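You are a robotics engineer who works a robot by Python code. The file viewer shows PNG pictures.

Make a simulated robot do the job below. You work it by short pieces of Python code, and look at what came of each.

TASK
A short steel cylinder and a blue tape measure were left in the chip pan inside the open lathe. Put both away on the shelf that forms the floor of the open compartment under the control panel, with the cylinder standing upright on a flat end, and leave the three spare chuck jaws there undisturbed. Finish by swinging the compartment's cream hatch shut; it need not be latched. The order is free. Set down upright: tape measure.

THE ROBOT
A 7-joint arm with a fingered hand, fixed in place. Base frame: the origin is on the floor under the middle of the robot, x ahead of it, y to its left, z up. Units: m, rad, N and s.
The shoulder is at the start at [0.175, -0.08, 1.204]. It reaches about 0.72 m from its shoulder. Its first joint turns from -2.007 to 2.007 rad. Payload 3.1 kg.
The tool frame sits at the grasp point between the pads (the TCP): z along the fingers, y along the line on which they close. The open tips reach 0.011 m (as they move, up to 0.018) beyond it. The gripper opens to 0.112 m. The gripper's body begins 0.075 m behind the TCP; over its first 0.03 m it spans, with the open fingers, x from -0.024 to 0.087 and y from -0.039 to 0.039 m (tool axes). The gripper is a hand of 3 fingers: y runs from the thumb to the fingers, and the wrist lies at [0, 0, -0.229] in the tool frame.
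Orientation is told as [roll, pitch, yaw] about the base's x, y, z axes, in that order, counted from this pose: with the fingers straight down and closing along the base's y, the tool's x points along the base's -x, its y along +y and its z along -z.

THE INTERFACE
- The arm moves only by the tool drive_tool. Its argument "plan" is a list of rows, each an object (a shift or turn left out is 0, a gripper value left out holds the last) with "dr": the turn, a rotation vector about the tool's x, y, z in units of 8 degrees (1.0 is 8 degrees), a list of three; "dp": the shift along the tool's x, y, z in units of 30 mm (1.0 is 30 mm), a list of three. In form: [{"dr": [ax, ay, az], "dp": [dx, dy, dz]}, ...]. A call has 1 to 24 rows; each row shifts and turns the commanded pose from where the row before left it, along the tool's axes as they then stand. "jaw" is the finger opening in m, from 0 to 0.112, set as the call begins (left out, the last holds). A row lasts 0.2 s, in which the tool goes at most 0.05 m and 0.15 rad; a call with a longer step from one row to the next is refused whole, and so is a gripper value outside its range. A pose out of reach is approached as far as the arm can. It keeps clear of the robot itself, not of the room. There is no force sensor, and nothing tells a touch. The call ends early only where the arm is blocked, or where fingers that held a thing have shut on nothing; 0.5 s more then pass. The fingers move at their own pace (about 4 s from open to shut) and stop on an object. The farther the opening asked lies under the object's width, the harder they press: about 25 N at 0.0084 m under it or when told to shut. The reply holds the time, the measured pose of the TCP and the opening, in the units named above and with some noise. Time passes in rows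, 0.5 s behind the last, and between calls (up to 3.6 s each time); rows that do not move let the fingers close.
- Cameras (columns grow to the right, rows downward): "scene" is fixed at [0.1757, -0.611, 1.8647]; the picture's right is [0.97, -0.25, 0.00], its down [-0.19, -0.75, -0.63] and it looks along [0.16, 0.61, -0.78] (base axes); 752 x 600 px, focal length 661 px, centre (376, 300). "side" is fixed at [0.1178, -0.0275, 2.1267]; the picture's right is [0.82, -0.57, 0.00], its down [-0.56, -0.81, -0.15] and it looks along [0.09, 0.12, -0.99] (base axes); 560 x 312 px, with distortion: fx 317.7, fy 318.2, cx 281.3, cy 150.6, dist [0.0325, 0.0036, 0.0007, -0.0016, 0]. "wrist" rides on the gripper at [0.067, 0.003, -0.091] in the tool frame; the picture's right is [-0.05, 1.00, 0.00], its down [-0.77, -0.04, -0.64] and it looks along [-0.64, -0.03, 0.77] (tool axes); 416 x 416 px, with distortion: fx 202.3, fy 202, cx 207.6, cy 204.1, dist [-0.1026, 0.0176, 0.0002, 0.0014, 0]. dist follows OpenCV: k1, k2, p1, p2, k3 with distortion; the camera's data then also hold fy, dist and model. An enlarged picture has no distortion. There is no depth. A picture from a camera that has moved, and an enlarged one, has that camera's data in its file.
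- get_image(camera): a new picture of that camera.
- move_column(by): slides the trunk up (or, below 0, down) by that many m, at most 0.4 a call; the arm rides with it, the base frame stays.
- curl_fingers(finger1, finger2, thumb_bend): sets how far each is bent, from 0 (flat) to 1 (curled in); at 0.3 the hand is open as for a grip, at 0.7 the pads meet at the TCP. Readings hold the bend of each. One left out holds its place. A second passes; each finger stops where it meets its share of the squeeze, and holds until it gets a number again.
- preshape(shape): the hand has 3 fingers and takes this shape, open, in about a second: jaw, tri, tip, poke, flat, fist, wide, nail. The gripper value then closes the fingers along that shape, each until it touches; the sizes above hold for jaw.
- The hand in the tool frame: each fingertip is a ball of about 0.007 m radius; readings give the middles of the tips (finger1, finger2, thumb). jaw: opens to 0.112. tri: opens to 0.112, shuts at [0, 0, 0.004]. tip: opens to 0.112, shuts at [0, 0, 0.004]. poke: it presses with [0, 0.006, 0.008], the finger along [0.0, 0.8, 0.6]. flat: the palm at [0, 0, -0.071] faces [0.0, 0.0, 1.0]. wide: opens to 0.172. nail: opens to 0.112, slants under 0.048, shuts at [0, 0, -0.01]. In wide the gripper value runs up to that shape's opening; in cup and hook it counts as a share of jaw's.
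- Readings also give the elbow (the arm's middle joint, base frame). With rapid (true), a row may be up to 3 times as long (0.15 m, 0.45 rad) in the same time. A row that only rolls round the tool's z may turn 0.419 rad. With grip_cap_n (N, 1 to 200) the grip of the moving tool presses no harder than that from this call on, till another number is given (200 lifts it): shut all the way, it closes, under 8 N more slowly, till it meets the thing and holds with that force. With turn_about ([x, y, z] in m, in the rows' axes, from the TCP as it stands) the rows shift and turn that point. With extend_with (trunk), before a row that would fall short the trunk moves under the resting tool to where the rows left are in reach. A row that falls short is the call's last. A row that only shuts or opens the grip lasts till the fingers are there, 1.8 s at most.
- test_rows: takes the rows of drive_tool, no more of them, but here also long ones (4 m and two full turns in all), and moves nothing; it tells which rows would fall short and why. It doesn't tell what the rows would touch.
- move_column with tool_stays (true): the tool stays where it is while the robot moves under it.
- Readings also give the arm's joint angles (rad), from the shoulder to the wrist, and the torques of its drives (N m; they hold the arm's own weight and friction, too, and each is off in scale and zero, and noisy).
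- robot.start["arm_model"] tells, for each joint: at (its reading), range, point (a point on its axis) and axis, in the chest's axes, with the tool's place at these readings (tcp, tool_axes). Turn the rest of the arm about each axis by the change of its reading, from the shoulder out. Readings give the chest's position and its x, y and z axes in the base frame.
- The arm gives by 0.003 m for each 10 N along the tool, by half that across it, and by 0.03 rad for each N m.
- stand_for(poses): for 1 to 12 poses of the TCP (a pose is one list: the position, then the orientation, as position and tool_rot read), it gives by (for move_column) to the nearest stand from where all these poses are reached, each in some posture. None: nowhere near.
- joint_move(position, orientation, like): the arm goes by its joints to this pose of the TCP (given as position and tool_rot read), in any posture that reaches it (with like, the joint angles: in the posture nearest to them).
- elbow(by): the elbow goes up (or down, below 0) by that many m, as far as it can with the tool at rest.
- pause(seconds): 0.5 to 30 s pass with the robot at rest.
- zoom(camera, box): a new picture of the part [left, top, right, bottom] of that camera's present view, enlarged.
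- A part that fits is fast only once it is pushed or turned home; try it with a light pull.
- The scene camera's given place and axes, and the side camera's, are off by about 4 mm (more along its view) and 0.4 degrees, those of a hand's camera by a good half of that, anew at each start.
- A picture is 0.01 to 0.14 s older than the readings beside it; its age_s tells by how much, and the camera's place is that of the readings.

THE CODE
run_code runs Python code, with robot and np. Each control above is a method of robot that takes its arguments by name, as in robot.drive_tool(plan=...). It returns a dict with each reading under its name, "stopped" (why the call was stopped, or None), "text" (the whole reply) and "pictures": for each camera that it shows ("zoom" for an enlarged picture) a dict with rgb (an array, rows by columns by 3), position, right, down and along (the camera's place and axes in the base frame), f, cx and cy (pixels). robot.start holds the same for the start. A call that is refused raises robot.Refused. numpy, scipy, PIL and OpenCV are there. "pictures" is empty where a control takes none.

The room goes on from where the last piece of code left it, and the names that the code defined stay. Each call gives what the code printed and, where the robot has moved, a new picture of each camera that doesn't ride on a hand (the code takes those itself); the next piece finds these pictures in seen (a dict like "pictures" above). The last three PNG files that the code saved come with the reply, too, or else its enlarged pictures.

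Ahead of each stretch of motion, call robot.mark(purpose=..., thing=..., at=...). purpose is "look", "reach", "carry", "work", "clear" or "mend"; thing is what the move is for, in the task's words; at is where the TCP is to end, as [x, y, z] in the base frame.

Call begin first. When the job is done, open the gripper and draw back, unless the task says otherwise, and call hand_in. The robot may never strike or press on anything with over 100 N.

Request:
begin()

```text
The code runs in /workdir/runs/start0.
time_s: 0.0
position: [0.5021, -0.0728, 1.0983]
tool_rot: [0.0, 0.004, 0.003]
finger_gap: 0.1119
shape: jaw
bend: [0.3, 0.3, 0.3]
fingertips: [[0.01, 0.0622, 0.0048], [-0.0101, 0.0619, 0.0052], [0.0001, -0.0633, 0.0046]]
joint angles: [0.613, -0.639, 0.387, 1.796, 0.0, 0.958, -1.545]
joint torques: [-0.1, 0.39, -9.29, -2.38, 0.01, 0.02, 0.0]
elbow: [0.2951, -0.0758, 1.435]
trunk travel left (down, up): [-0.801, 0.189]
chest position: [0.0028, 0.0004, 1.2245]
chest axes: [[1.0, 0.0004, -0.0015], [-0.0004, 1.0, -0.0003], [0.0015, 0.0003, 1.0]]
at 0 s; pictures: scene, side
```

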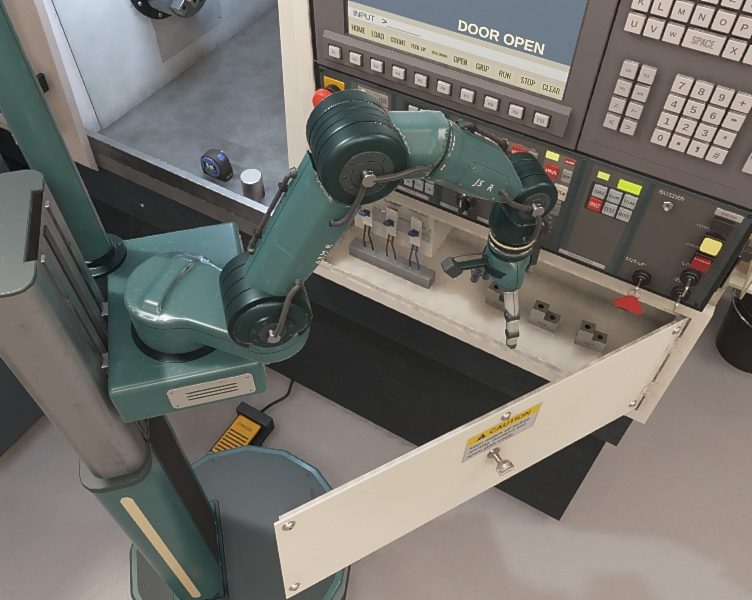

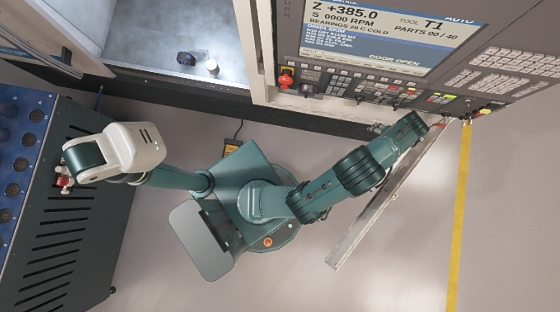

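```python
import numpy as np, json
from PIL import Image
s=robot.start
print({k:v for k,v in s.items() if k not in('pictures','text')})
for k,p in s['pictures'].items():
    print(k,{a:b for a,b in p.items() if a!='rgb'})
def save(p,name,scale=1):
    im=Image.fromarray(p['rgb'].astype(np.uint8))
    if scale!=1: im=im.resize((int(im.width*scale),int(im.height*scale)),Image.LANCZOS)
    im.save(name)
save(s['pictures']['scene'],'a.png',2)
save(s['pictures']['side'],'b.png',2.5)
w=robot.get_image(camera='wrist')
print(w['pictures'].keys())
save(w['pictures']['wrist'],'c.png',2)
print({a:b for a,b in w['pictures']['wrist'].items() if a!='rgb'})
```

```text
{'stopped': None, 'time_s': 0.0, 'position': [0.5021, -0.0728, 1.0983], 'tool_rot': [0.0, 0.004, 0.003], 'finger_gap': 0.1119, 'shape': 'jaw', 'bend': [0.3, 0.3, 0.3], 'fingertips': [[0.01, 0.0622, 0.0048], [-0.0101, 0.0619, 0.0052], [0.0001, -0.0633, 0.0046]], 'joint angles': [0.613, -0.639, 0.387, 1.796, 0.0, 0.958, -1.545], 'joint torques': [-0.1, 0.39, -9.29, -2.38, 0.01, 0.02, 0.0], 'elbow': [0.2951, -0.0758, 1.435], 'trunk travel left (down, up)': [-0.801, 0.189], 'chest position': [0.0028, 0.0004, 1.2245], 'chest axes': [[1.0, 0.0004, -0.0015], [-0.0004, 1.0, -0.0003], [0.0015, 0.0003, 1.0]], 'arm_model': {'at': [0.61296, -0.63949, 0.38694, 1.79577, 0.0, 0.95819, -1.54479], 'range': [[-1.95477, 1.95477], [-2.35619, 2.35619], [-0.31416, 2.70526], [0.03491, 2.56563], [-2.86234, 2.86234], [-2.00713, 2.00713], [-3.00197, 3.00197]], 'point': [[0.0583, -0.0003, -0.0998], [0.1727, -0.0809, -0.0197], [0.1727, -0.0809, 0.0003], [0.2922, -0.0778, 0.206], [0.3708, -0.0757, 0.1917], [0.4974, -0.0723, 0.1031], [0.4975, -0.0723, 0.0331]], 'axis': [[0.0015, 0.0003, -1.0], [0.0015, 0.0003, -1.0], [-0.0265, 0.9996, 0.0002], [-0.0265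, 0.9996, 0.0002], [0.819, 0.0219, -0.5733], [-0.0266, 0.9996, 0.0002], [0.002, 0.0003, -1.0]], 'slides': [False, False, False, False, False, False, False], 'tcp': [0.4978, -0.0722, -0.1256], 'tool_axes': [[-1.0, -0.0005, -0.002], [-0.0005, 1.0, 0.0002], [0.002, 0.0003, -1.0]]}}
scene {'position': array([ 0.1757, -0.611 ,  1.8647]), 'right': array([ 0.969 , -0.2469,  0.    ]), 'down': array([-0.1918, -0.7529, -0.6296]), 'along': array([ 0.1554,  0.6101, -0.7769]), 'f': 660.8, 'cx': 376.0, 'cy': 300.0, 'age_s': 0.042}
wrist {'position': array([ 0.4333, -0.0677,  1.1885]), 'right': array([ 4.69e-02,  9.99e-01, -8.00e-04]), 'down': array([ 0.7712, -0.0357,  0.6356]), 'along': array([ 0.6348, -0.0303, -0.772 ]), 'f': 202.3, 'cx': 207.6, 'cy': 204.1, 'fy': 202.0, 'dist': array([-0.1026,  0.0176,  0.0002,  0.0014,  0.    ]), 'model': 'radial', 'age_s': 0.033}
side {'position': array([ 0.1178, -0.0275,  2.1267]), 'right': array([ 0.8224, -0.5689,  0.    ]), 'down': array([-0.5624, -0.8129, -0.1512]), 'along': array([ 0.086 ,  0.1243, -0.9885]), 'f': 317.7, 'cx': 281.3, 'cy': 150.6, 'fy': 318.2, 'dist': array([ 0.0325,  0.0036,  0.0007, -0.0016,  0.    ]), 'model': 'radial', 'age_s': 0.092}
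dict_keys(['wrist'])
{'position': array([ 0.4333, -0.0677,  1.1885]), 'right': array([ 4.69e-02,  9.99e-01, -8.00e-04]), 'down': array([ 0.7712, -0.0357,  0.6356]), 'along': array([ 0.6348, -0.0303, -0.772 ]), 'f': 202.3, 'cx': 207.6, 'cy': 204.1, 'fy': 202.0, 'dist': array([-0.1026,  0.0176,  0.0002,  0.0014,  0.    ]), 'model': 'radial', 'age_s': 0.033}
at 0 s; pictures: a.png, b.png, c.png
```

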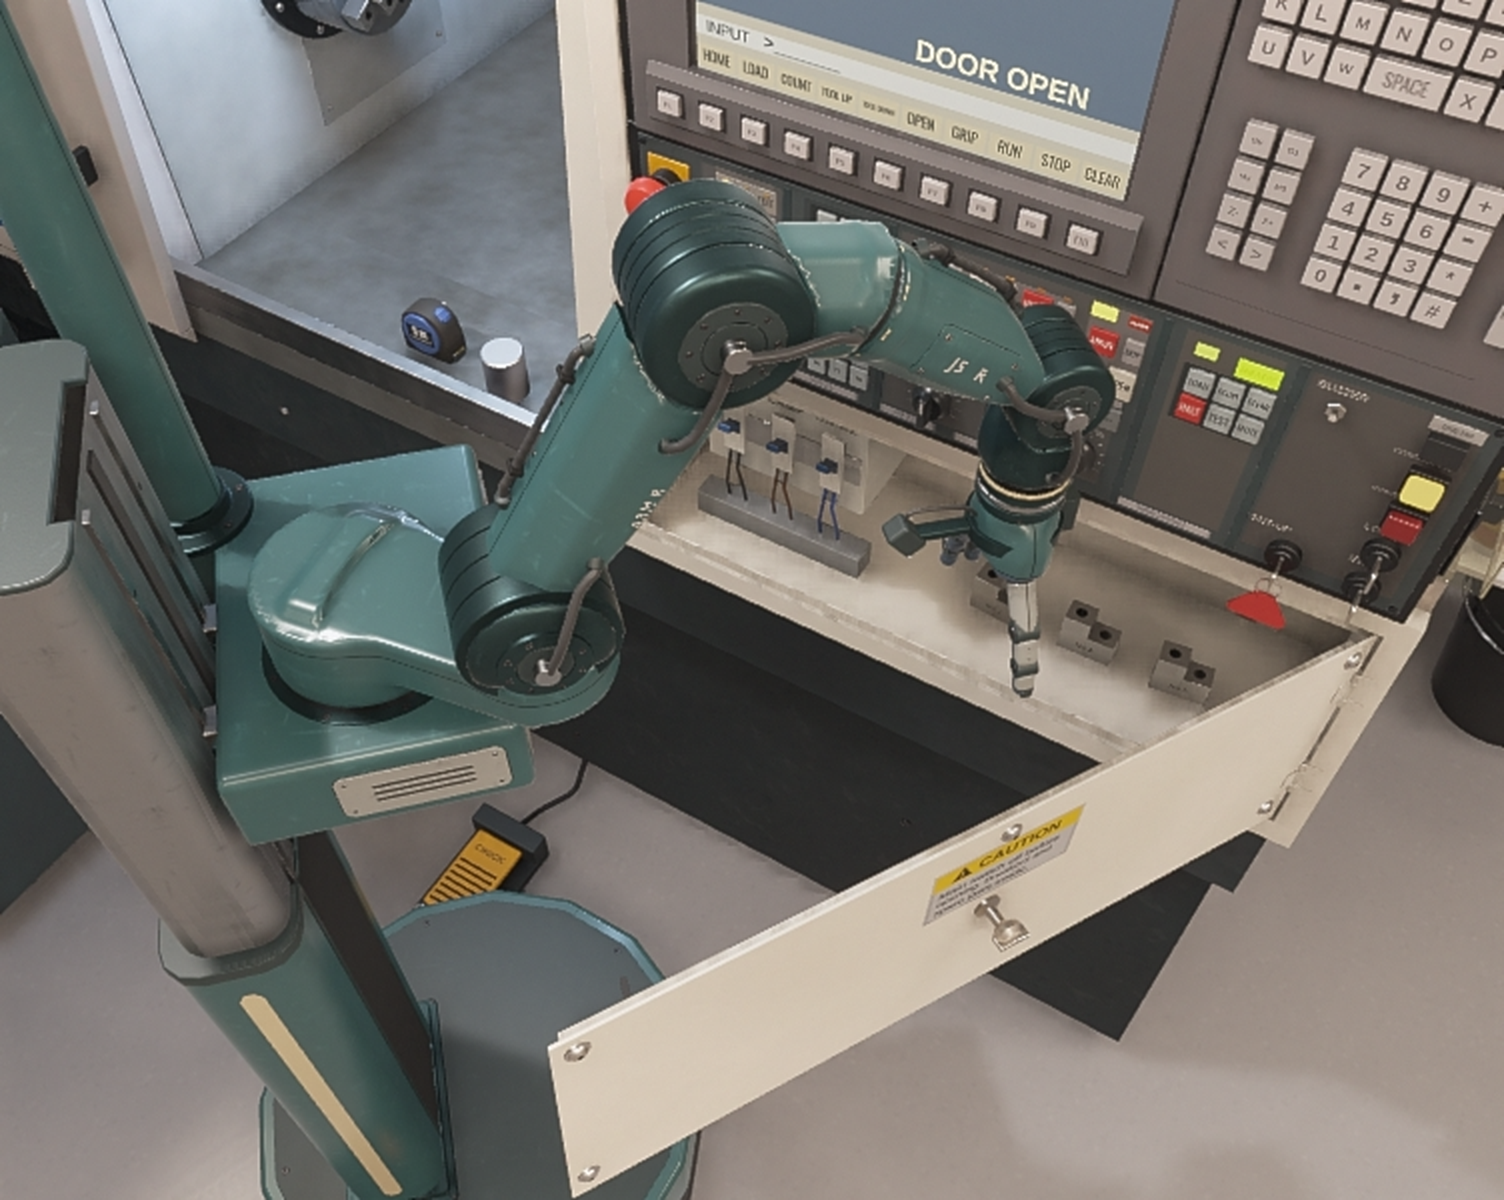

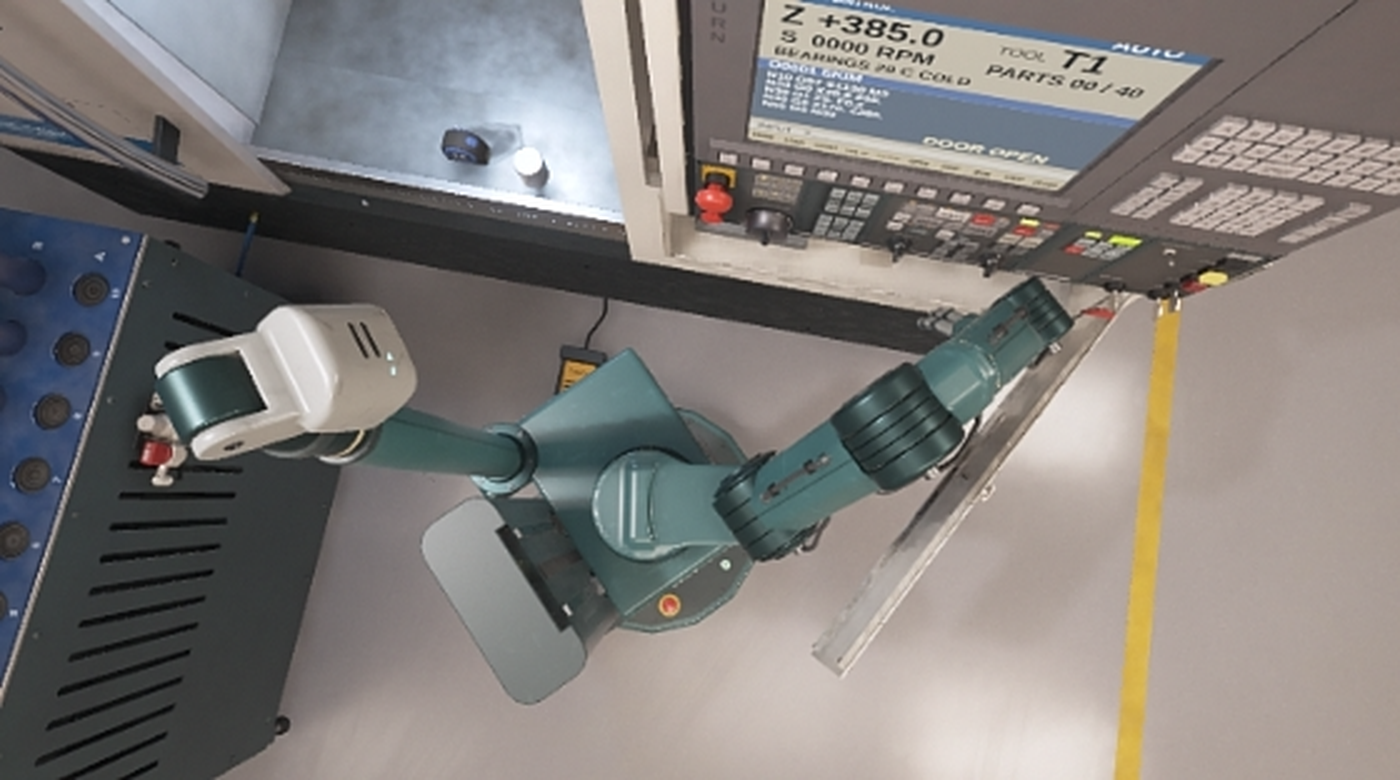

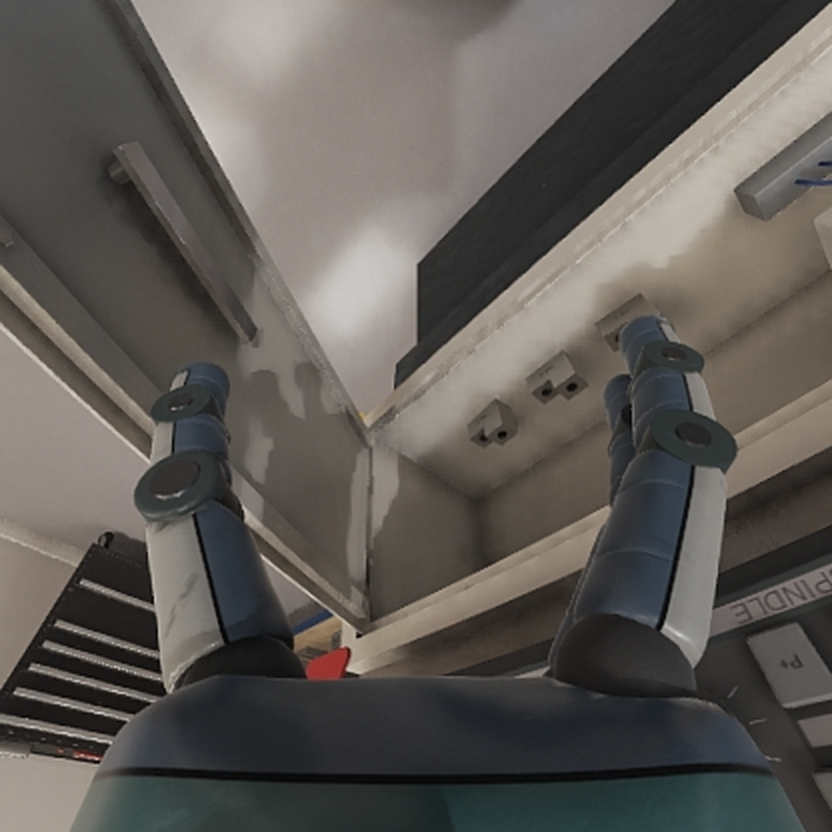

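```python
import cv2
W0=w['pictures']['wrist']; S0=s['pictures']['scene']; D0=s['pictures']['side']
def ray(p,u,v):
    if 'dist' in p and p['dist'] is not None:
        K=np.array([[p['f'],0,p['cx']],[0,p.get('fy',p['f']),p['cy']],[0,0,1]])
        x,y=cv2.undistortPointsIter(np.array([[[u,v]]],float),K,np.array(p['dist'],float),None,None,(3,100,1e-9))[0,0]
    else:
        x=(u-p['cx'])/p['f']; y=(v-p['cy'])/p.get('fy',p['f'])
    d=np.array(p['along'])+x*np.array(p['right'])+y*np.array(p['down'])
    return np.array(p['position'],float),d/np.linalg.norm(d)
def proj(p,X):
    X=np.atleast_2d(X)-p['position']
    c=np.stack([X@p['right'],X@p['down'],X@p['along']],1)
    K=np.array([[p['f'],0,p['cx']],[0,p.get('fy',p['f']),p['cy']],[0,0,1]])
    d=np.array(p['dist'],float) if p.get('dist') is not None else np.zeros(5)
    return cv2.projectPoints(c,np.zeros(3),np.zeros(3),K,d)[0][:,0]
def tri(*obs):
    A=np.zeros((3,3));b=np.zeros(3);rs=[]
    for p,u,v in obs:
        o,d=ray(p,u,v);M=np.eye(3)-np.outer(d,d);A+=M;b+=M@o;rs.append((o,M))
    X=np.linalg.solve(A,b)
    return X.round(4),[round(float(np.linalg.norm(M@(X-o))),4) for o,M in rs]
def onz(p,u,v,z):
    o,d=ray(p,u,v);return (o+d*(z-o[2])/d[2]).round(4)
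def zoom(cam,box,name=None):
    z=robot.zoom(camera=cam,box=box)['pictures']['zoom']
    if name: save(z,name)
    return z
Z1=zoom('scene',[180,125,290,225],'a.png')
Z2=zoom('side',[165,35,235,95],'b.png')
for z in(Z1,Z2): print(z['rgb'].shape,{a:b for a,b in z.items() if a!='rgb'})
```

```text
(600, 752, 3) {'position': array([ 0.1757, -0.611 ,  1.8647]), 'right': array([ 0.969 , -0.2469,  0.    ]), 'down': array([-0.1918, -0.7529, -0.6296]), 'along': array([ 0.1554,  0.6101, -0.7769]), 'f': 3964.6, 'cx': 1222.0, 'cy': 1050.0, 'age_s': 0.042}
(312, 560, 3) {'position': array([ 0.1178, -0.0275,  2.1267]), 'right': array([ 0.8224, -0.5689,  0.    ]), 'down': array([-0.5624, -0.8129, -0.1512]), 'along': array([ 0.086 ,  0.1243, -0.9885]), 'f': 1659.7, 'cx': 701.7, 'cy': 599.9, 'age_s': 0.092}
at 0 s; pictures: a.png, b.png
```

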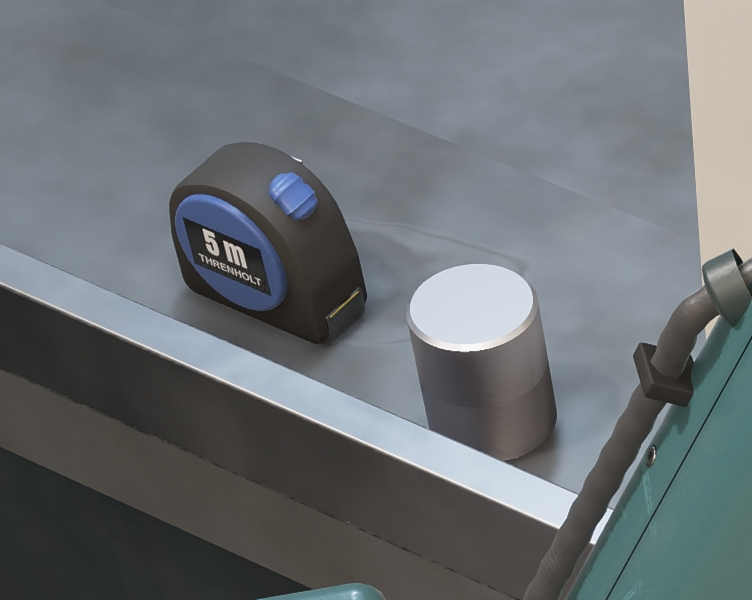

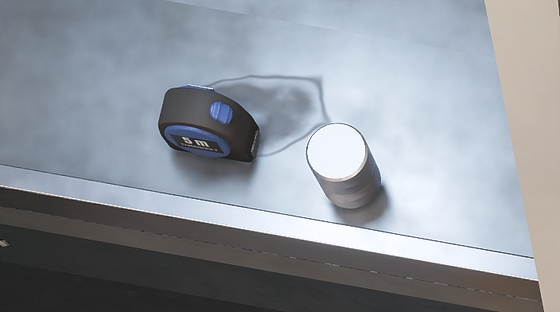

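```python
print('cyl top',tri((Z1,471.5,304.5),(Z2,336,151)))
print('tape button',tri((Z1,294,193),(Z2,221,111)))
print('tape label 5m',tri((Z1,224,249),(Z2,196,142)))
print('tape front-right bottom corner',tri((Z1,319,343),(Z2,251,162)))
Z3=zoom('scene',[300,170,520,346],'a.png')
Z4=zoom('scene',[480,230,740,438],'b.png')
Z5=zoom('side',[230,50,400,145]); save(Z5,'c.png',2)
```

```text
cyl top (array([0.1905, 0.5944, 0.8709]), [0.0027, 0.0027])
tape button (array([0.1325, 0.6734, 0.8742]), [0.0032, 0.0032])
tape label 5m (array([0.1016, 0.675 , 0.8516]), [0.0035, 0.0035])
tape front-right bottom corner (array([0.1298, 0.6544, 0.8146]), [0.0033, 0.0033])
at 0 s; pictures: a.png, b.png, c.png
```

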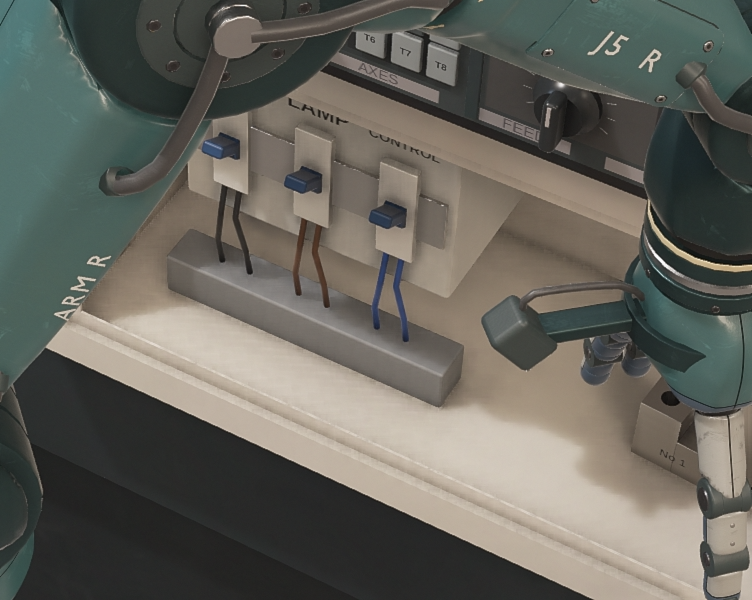

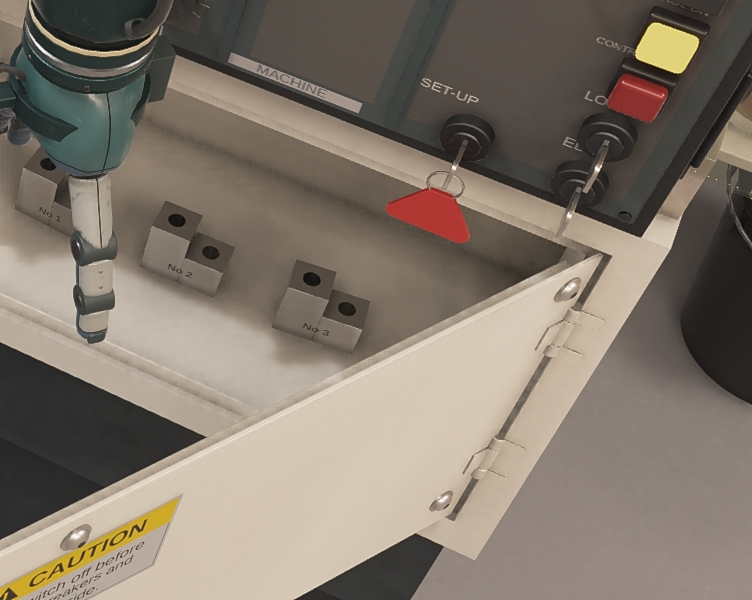

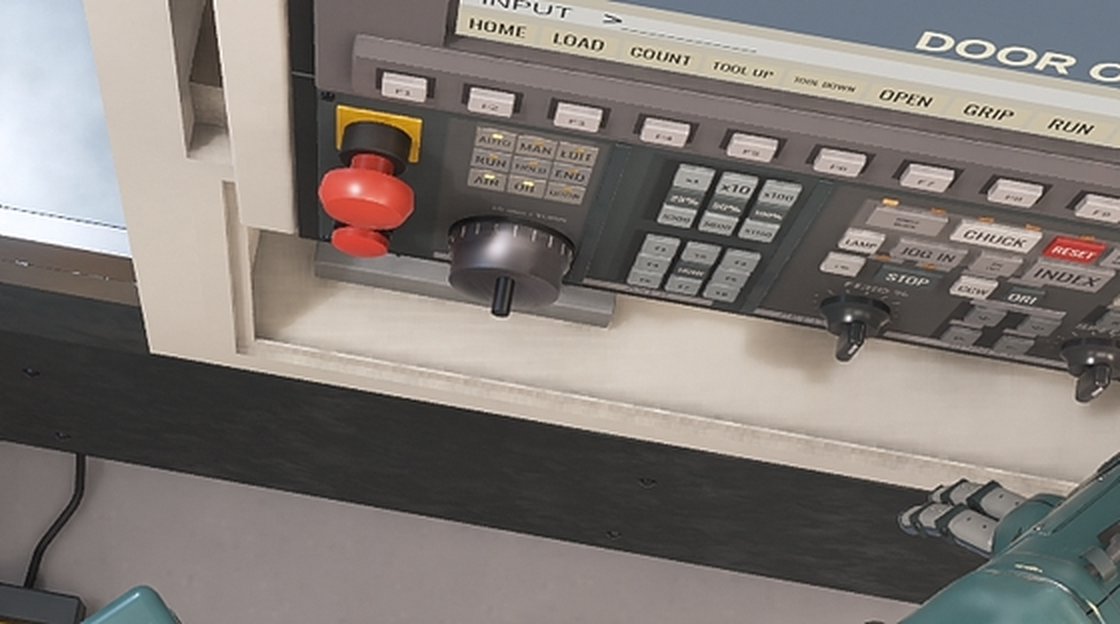

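```python
Z6=zoom('wrist',[170,130,340,300]); save(Z6,'a.png',2.5)
Z7=zoom('wrist',[276,20,416,220]); save(Z7,'b.png',2.5)
Z8=zoom('side',[310,100,490,280]); save(Z8,'c.png',3)
print(Z6['rgb'].shape,Z7['rgb'].shape,Z8['rgb'].shape)
```

```text
(416, 416, 3) (416, 416, 3) (312, 560, 3)
at 0 s; pictures: a.png, b.png, c.png
```

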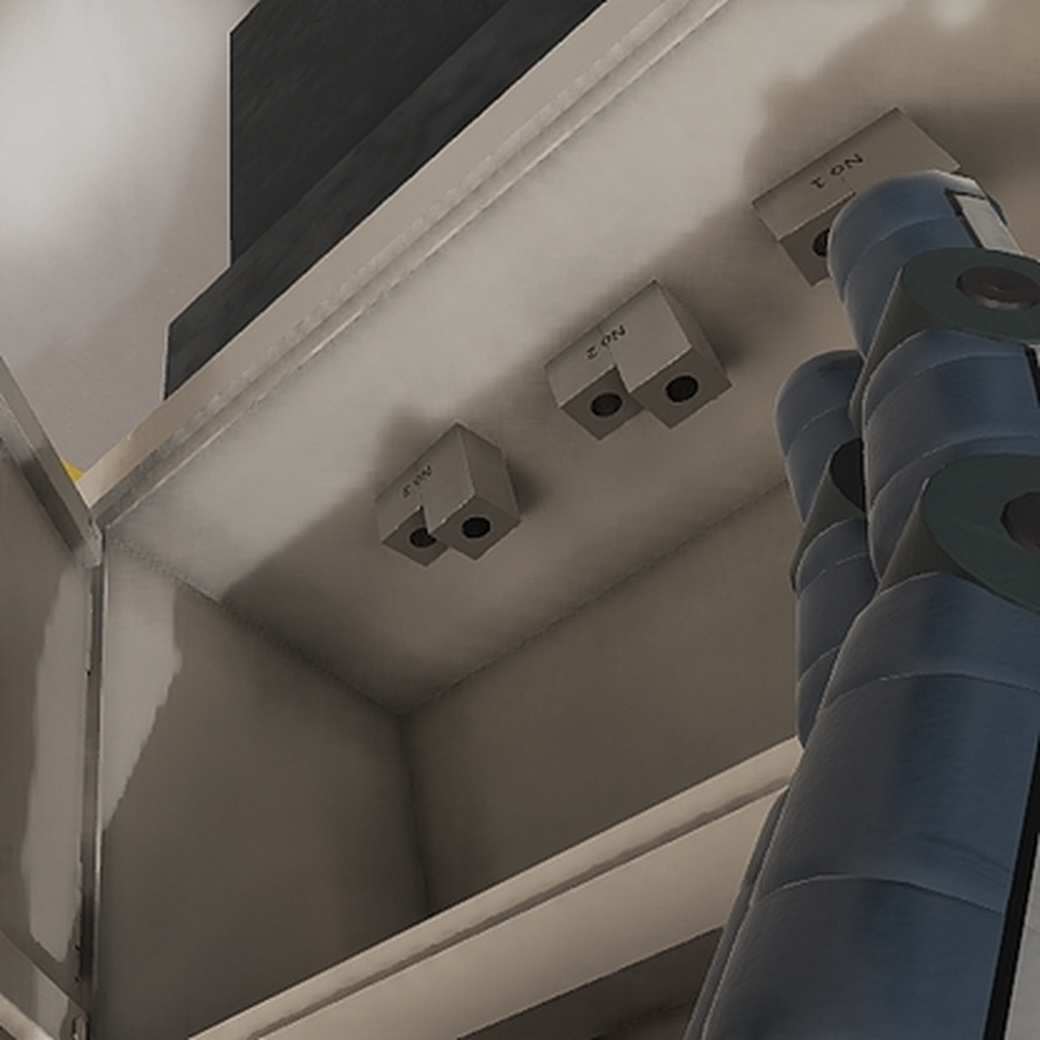

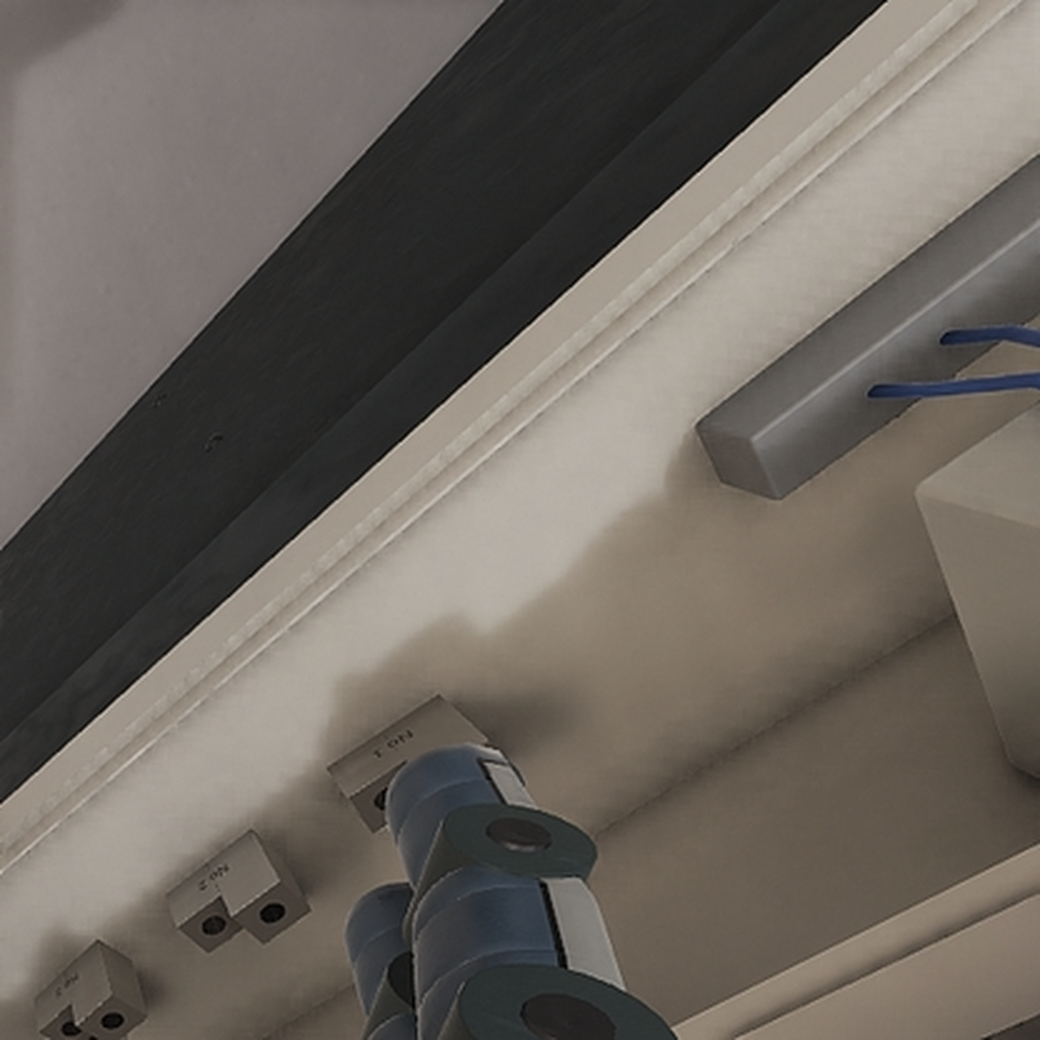

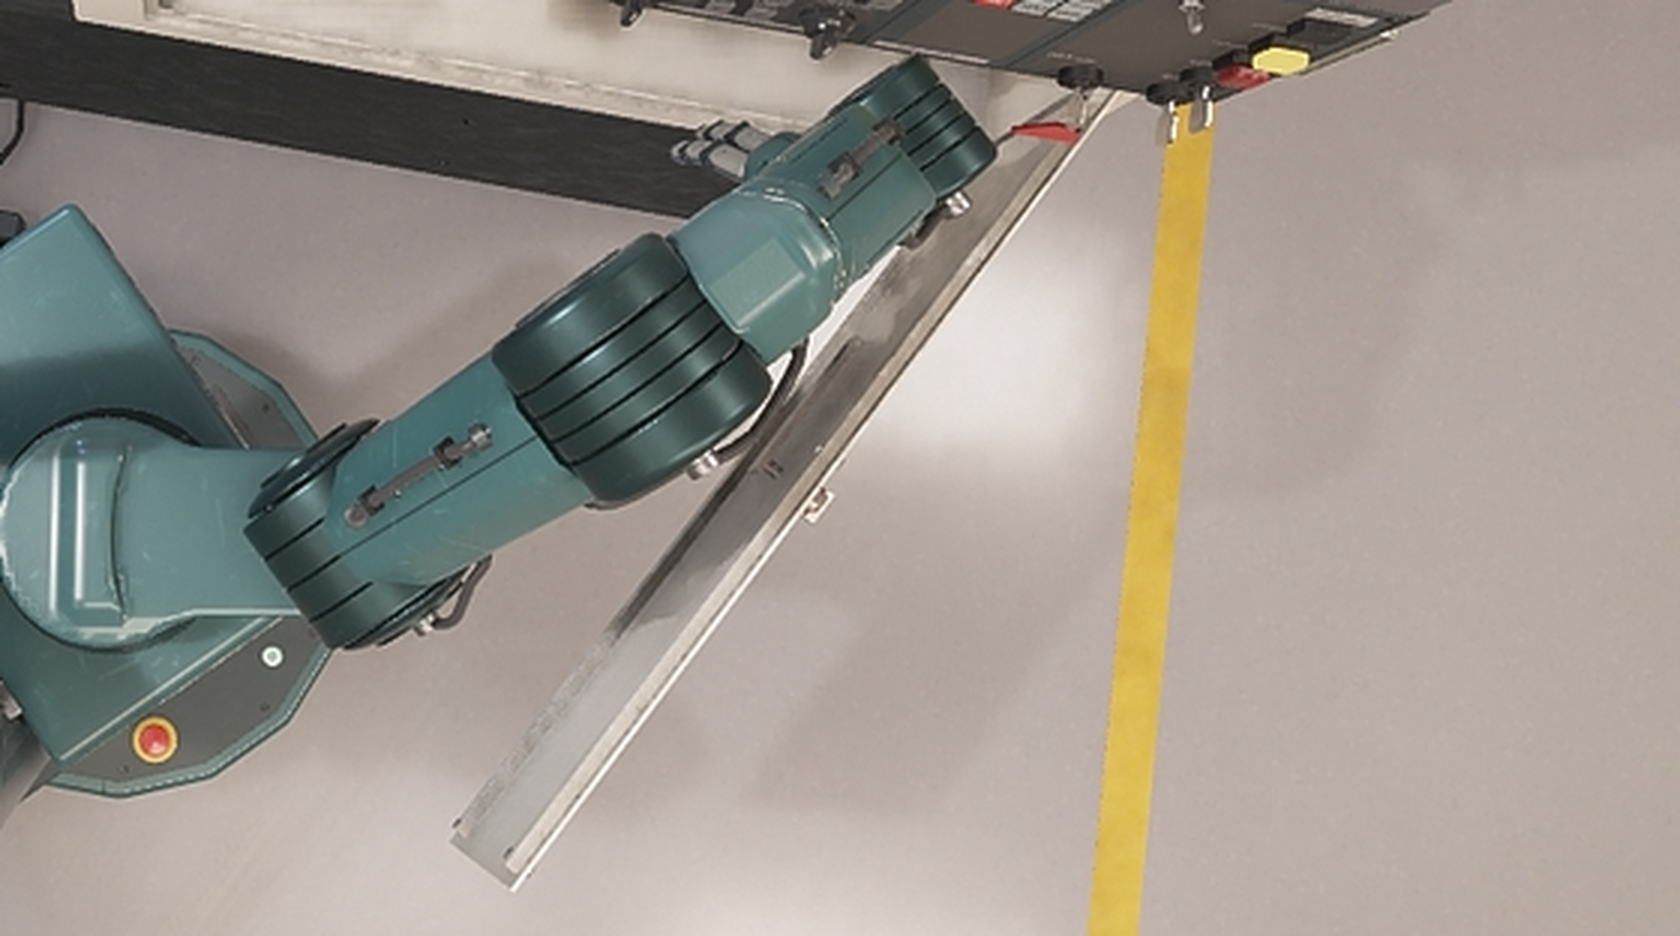

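```python
def sc(p,u,v,k): return (p,(u+.5)/k-.5,(v+.5)/k-.5)
print('j2 hole hi',tri((Z4,176.5,220),sc(Z6,682,389,2.5)))
print('j2 hole lo',tri((Z4,210.5,252),sc(Z6,606,404,2.5)))
print('j3 hole hi',tri((Z4,311.5,279),sc(Z6,476,527,2.5)))
print('j2 front-left bottom',tri((Z4,141,265),sc(Z6,656,280,2.5)))
print('j2 front-right bottom',tri((Z4,214,297),sc(Z6,544,367,2.5)))
print('j3 front-left bottom',tri((Z4,273,325),sc(Z6,457,424,2.5)))
print('j1 front-left bottom',tri((Z4,15,208),sc(Z6,896,108,2.5),(Z3,631,450)))
print('duct front-right bottom',tri((Z3,442,407),sc(Z7,697,425,2.5),sc(Z5,611,328,2)))
print('duct front-right top',tri((Z3,446,375),sc(Z7,751,439,2.5)))
print('duct back-right top',tri((Z3,464,345),sc(Z7,779,499,2.5)))
print('duct front-left bottom',tri((Z3,168,288),sc(Z5,315,277,2)))
print('block right bottom',tri((Z3,449,297),sc(Z7,917,491,2.5)))
print('hatch top outer tip',tri(sc(S0,549,1045,2),sc(Z8,515,890,3)))
print('hatch bottom outer tip',tri(sc(S0,573,1196,2),sc(Z8,452,843,3)))
print('hatch top hinge',tri((Z4,601,254),sc(Z8,1118,93,3)))
print('red tag tip',tri((Z4,387,211),sc(Z8,1012,131,3)))
print('latch',tri(sc(S0,1010,937,2),sc(Z8,820,505,3)))
print('estop',tri(sc(S0,645,197,2),sc(Z5,366,198,2)))
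print('feed knob',tri((Z3,549,125),sc(Z5,850,345,2)))
```

```text
j2 hole hi (array([0.6795, 0.0791, 0.8652]), [0.0011, 0.0011])
j2 hole lo (array([0.7005, 0.0614, 0.8453]), [0.0013, 0.0013])
j3 hole hi (array([0.7492, 0.0158, 0.8579]), [0.0014, 0.0014])
j2 front-left bottom (array([0.6623, 0.0791, 0.8213]), [0.0009, 0.0009])
j2 front-right bottom (array([0.7019, 0.0441, 0.8176]), [0.0006, 0.0006])
j3 front-left bottom (array([0.731 , 0.0132, 0.8158]), [0.0013, 0.0013])
j1 front-left bottom (array([0.5861, 0.129 , 0.8486]), [0.0003, 0.0005, 0.0003])
duct front-right bottom (array([0.504 , 0.2186, 0.8054]), [0.0025, 0.0023, 0.0003])
duct front-right top (array([0.5083, 0.2313, 0.8186]), [0.0025, 0.0025])
duct back-right top (array([0.542 , 0.2928, 0.7704]), [0.0019, 0.0019])
duct front-left bottom (array([0.3626, 0.3557, 0.8099]), [0.0014, 0.0014])
block right bottom (array([0.5233, 0.2795, 0.8379]), [0.0001, 0.0001])
hatch top outer tip (array([ 0.1326, -0.3041,  1.097 ]), [0.0022, 0.0022])
hatch bottom outer tip (array([ 0.1179, -0.3182,  0.8455]), [0.0024, 0.0024])
hatch top hinge (array([ 0.7713, -0.1366,  1.0656]), [0.0129, 0.0129])
red tag tip (array([ 0.661 , -0.1104,  1.1101]), [0.0013, 0.0013])
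latch (array([ 0.4612, -0.2541,  0.9617]), [0.0009, 0.0009])
estop (array([0.3094, 0.2314, 1.2923]), [0.0013, 0.0013])
feed knob (array([0.4851, 0.0794, 1.1712]), [0.0002, 0.0002])
at 0 s; pictures: none, as the robot has not moved
```

```python
# direction of the lathe front from long horizontal edges
def ang(p,a,b,z=0.8):
    A=onz(*a,z);B=onz(*b,z);return np.degrees(np.arctan2(B[1]-A[1],B[0]-A[0]))
print(ang(0,(Z3,46,347),(Z3,587,599)), ang(0,sc(Z5,150,352,2),sc(Z5,940,492,2)), ang(0,sc(Z7,888,0,2.5),sc(Z7,0,805,2.5)), ang(0,(Z1,0,244),(Z1,580,497)),ang(0,(Z2,0,165),(Z2,533,259)))
th=np.radians(-44.0)
U=np.array([np.cos(th),np.sin(th),0]);N=np.array([-np.sin(th),np.cos(th),0]);Zv=np.array([0,0,1.])
def L(X): X=np.array(X);return np.array([X@U,X@N,X[2]]).round(4)
def B(a,b,z): return a*U+b*N+z*Zv
def onb(p,u,v,b):
    o,d=ray(p,u,v);return L(o+d*(b-o@N)/(d@N))
def ona(p,u,v,a):
    o,d=ray(p,u,v);return L(o+d*(a-o@U)/(d@U))
for z in(0.80,0.81,0.82):
  print('z',z)
  for n,obs in dict(j1=[(Z4,15,208),sc(Z6,896,108,2.5)],j2=[(Z4,141,265),sc(Z6,656,280,2.5)],j3=[(Z4,273,325),sc(Z6,457,424,2.5)],duct=[(Z3,442,407),sc(Z7,697,425,2.5),sc(Z5,611,328,2)],ductL=[(Z3,168,288),sc(Z5,315,277,2)],
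    backcorner=[sc(Z6,402,714,2.5)],back=[sc(Z7,955,613,2.5)],frontR=[sc(Z6,106,532,2.5)],frontL=[(Z3,82,310),sc(Z5,254,339,2)],cream_bottom=[(Z3,300,466),sc(Z5,545,423,2),sc(Z7,444,402,2.5)]).items():
    print(' ',n,[L(onz(*o,z)) for o in obs])
```

```text
-45.20435802411385 -45.046544083598505 -45.17642986426646 -45.02725774271674 -45.07963887004371
z 0.8
  j1 [array([0.3216, 0.5387, 0.8   ]), array([0.3284, 0.5361, 0.8   ])]
  j2 [array([0.419 , 0.5352, 0.8   ]), array([0.4248, 0.5312, 0.8   ])]
  j3 [array([0.5163, 0.5315, 0.8   ]), array([0.5228, 0.5268, 0.8   ])]
  duct [array([0.2063, 0.5125, 0.8   ]), array([0.2111, 0.5101, 0.8   ]), array([0.2115, 0.5093, 0.8   ])]
  ductL [array([0.0078, 0.5143, 0.8   ]), array([0.014 , 0.5121, 0.8   ])]
  backcorner [array([0.673, 0.653, 0.8  ])]
  back [array([0.166 , 0.6661, 0.8   ])]
  frontR [array([0.6714, 0.4533, 0.8   ])]
  frontL [array([-0.03  ,  0.4707,  0.8   ]), array([-0.0186,  0.4639,  0.8   ])]
  cream_bottom [array([0.1529, 0.4284, 0.8   ]), array([0.1782, 0.4387, 0.8   ]), array([0.2698, 0.4321, 0.8   ])]
z 0.81
  j1 [array([0.3237, 0.5306, 0.81  ]), array([0.3292, 0.5288, 0.81  ])]
  j2 [array([0.4202, 0.5272, 0.81  ]), array([0.4232, 0.524 , 0.81  ])]
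  j3 [array([0.5166, 0.5236, 0.81  ]), array([0.5186, 0.5198, 0.81  ])]
  duct [array([0.2096, 0.5046, 0.81  ]), array([0.2149, 0.5035, 0.81  ]), array([0.2107, 0.5059, 0.81  ])]
  ductL [array([0.013 , 0.5065, 0.81  ]), array([0.0147, 0.5088, 0.81  ])]
  backcorner [array([0.6649, 0.6426, 0.81  ])]
  back [array([0.171 , 0.6554, 0.81  ])]
  frontR [array([0.6633, 0.4482, 0.81  ])]
  frontL [array([-0.0245,  0.4633,  0.81  ]), array([-0.0176,  0.4609,  0.81  ])]
  cream_bottom [array([0.1566, 0.4215, 0.81  ]), array([0.1776, 0.4359, 0.81  ]), array([0.2721, 0.4275, 0.81  ])]
z 0.82
  j1 [array([0.3259, 0.5225, 0.82  ]), array([0.33  , 0.5215, 0.82  ])]
  j2 [array([0.4214, 0.5192, 0.82  ]), array([0.4215, 0.5168, 0.82  ])]
  j3 [array([0.5169, 0.5156, 0.82  ]), array([0.5143, 0.5127, 0.82  ])]
  duct [array([0.2128, 0.4968, 0.82  ]), array([0.2187, 0.4969, 0.82  ]), array([0.2099, 0.5026, 0.82  ])]
  ductL [array([0.018 , 0.4987, 0.82  ]), array([0.0153, 0.5054, 0.82  ])]
  backcorner [array([0.6569, 0.6324, 0.82  ])]
  back [array([0.1759, 0.6447, 0.82  ])]
  frontR [array([0.6554, 0.443 , 0.82  ])]
  frontL [array([-0.019 ,  0.4558,  0.82  ]), array([-0.0168,  0.4579,  0.82  ])]
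  cream_bottom [array([0.1604, 0.4145, 0.82  ]), array([0.1771, 0.433 , 0.82  ]), array([0.2744, 0.4228, 0.82  ])]
at 0 s; pictures: none, as the robot has not moved
```

```python
Z9=zoom('side',[240,75,300,115]); save(Z9,'a.png',2)
Z10=zoom('scene',[40,0,340,240]); save(Z10,'b.png',1.6)
Z11=zoom('side',[70,0,290,122]); save(Z11,'c.png',2.4)
```

```text
at 0 s; pictures: a.png, b.png, c.png
```

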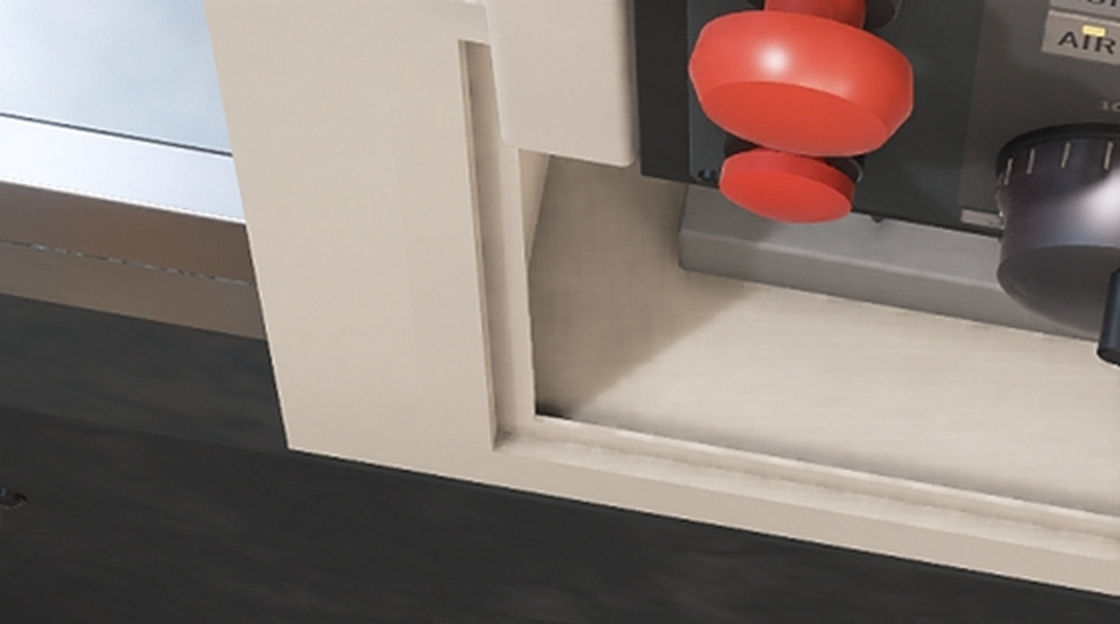

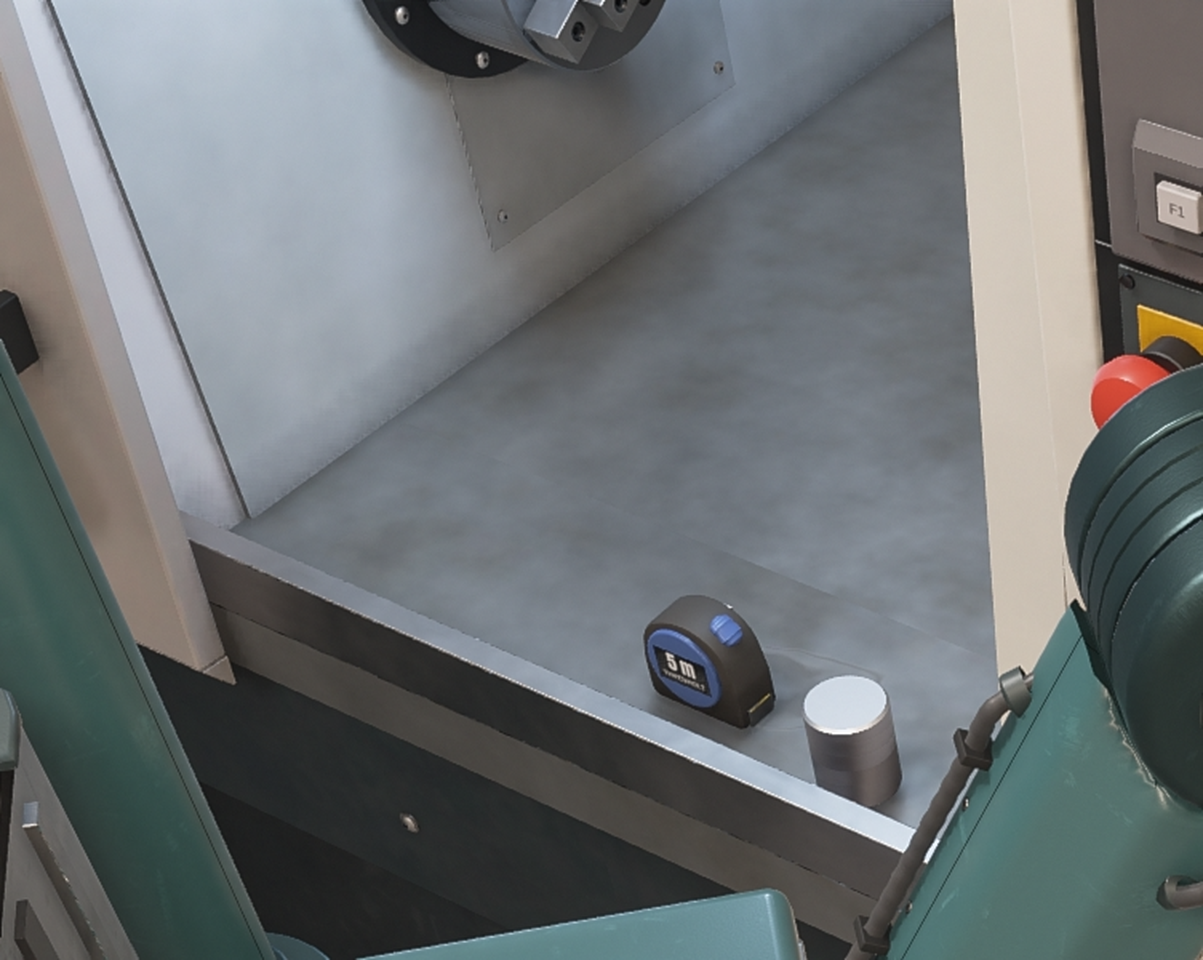

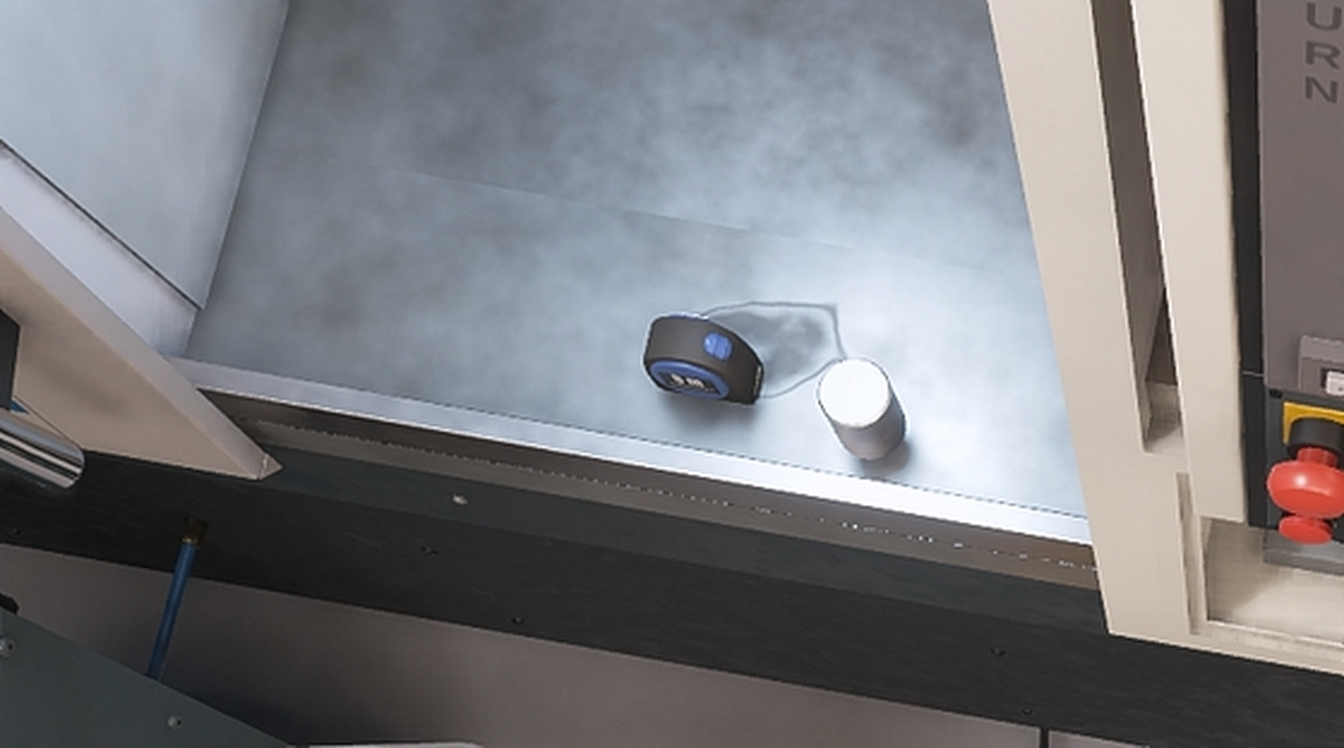

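```python
th=np.radians(-45.0)
U=np.array([np.cos(th),np.sin(th),0]);N=np.array([-np.sin(th),np.cos(th),0])
def line_bz(*obs):
    A=[];y=[]
    for p,u,v in obs:
        o,d=ray(p,u,v);o2=np.array([o@N,o[2]]);d2=np.array([d@N,d[2]]);d2/=np.linalg.norm(d2)
        n=np.array([-d2[1],d2[0]]);A.append(n);y.append(n@o2)
    A=np.array(A);y=np.array(y);x=np.linalg.lstsq(A,y,rcond=None)[0]
    return x.round(4),(A@x-y).round(4)
print('rim back top',line_bz((Z1,0,244),(Z1,580,497),(Z2,0,165),(Z2,533,259)))
print('rim front top',line_bz((Z1,0,281),(Z1,560,528),(Z2,0,185),(Z2,535,280)))
print('rim front mid',line_bz((Z1,0,370),(Z2,0,208)))
print('rim front bottom',line_bz((Z1,0,446),(Z2,0,224)))
print('cream bottom',line_bz((Z3,300,466),sc(Z5,545,423,2),sc(Z7,444,402,2.5)))
print('lip back top',line_bz((Z3,82,310),sc(Z9,537,415,2),sc(Z7,1020,5,2.5)))
print('pillar bottom-left', onb(*sc(Z9,289,447,2),0.435),onb(*sc(Z9,207,0,2),0.435),onb(*sc(Z10,953,10,1.6),0.435),onb(*sc(Z10,996,660,1.6),0.435))
print('cyl',L(tri((Z1,471.5,304.5),(Z2,336,151))[0]))
for n,X in dict(tip_top=[0.1326,-0.3041,1.097],tip_bot=[0.1179,-0.3182,0.8455],latch=[0.4612,-0.2541,0.9617],tag=[0.661,-0.1104,1.1101],estop=[0.3094,0.2314,1.2923],feed=[0.4851,0.0794,1.1712],block=[0.5233,0.2795,0.8379],tcp=s['position'],sh=[0.175,-0.08,1.204],j1=[0.061,0,1.12]).items(): print(n,L(X))
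Z12=zoom('scene',[400,285,490,357]); save(Z12,'a.png',1.3)
Z13=zoom('wrist',[300,70,380,150]); save(Z13,'b.png',2.3)
Z14=zoom('wrist',[150,180,416,416]); save(Z14,'c.png',2.5)
```

```text
rim back top (array([0.5043, 0.8506]), array([-0.0001,  0.0001, -0.0003,  0.0003]))
rim front top (array([0.4877, 0.85  ]), array([-0.0001,  0.0001, -0.0005,  0.0005]))
rim front mid (array([0.4848, 0.8012]), array([0., 0.]))
rim front bottom (array([0.4865, 0.751 ]), array([-0., -0.]))
cream bottom (array([0.4491, 0.7739]), array([-0.0001, -0.0002,  0.0003]))
lip back top (array([0.4599, 0.8141]), array([ 0.0001,  0.    , -0.0001]))
pillar bottom-left [-0.0878  0.435   0.8273] [-0.0763  0.435   1.1457] [-0.0525  0.435   1.3864] [-0.0723  0.435   1.0757]
cyl [-0.2856  0.555   0.8709]
tip_top [ 0.3088 -0.1213  1.097 ]
tip_bot [ 0.3084 -0.1416  0.8455]
latch [0.5058 0.1464 0.9617]
tag [0.5455 0.3893 1.1101]
estop [0.0552 0.3824 1.2923]
feed [0.2869 0.3992 1.1712]
block [0.1724 0.5677 0.8379]
tcp [0.4065 0.3036 1.0983]
sh [0.1803 0.0672 1.204 ]
j1 [0.0431 0.0431 1.12  ]
at 0 s; pictures: a.png, b.png, c.png
```

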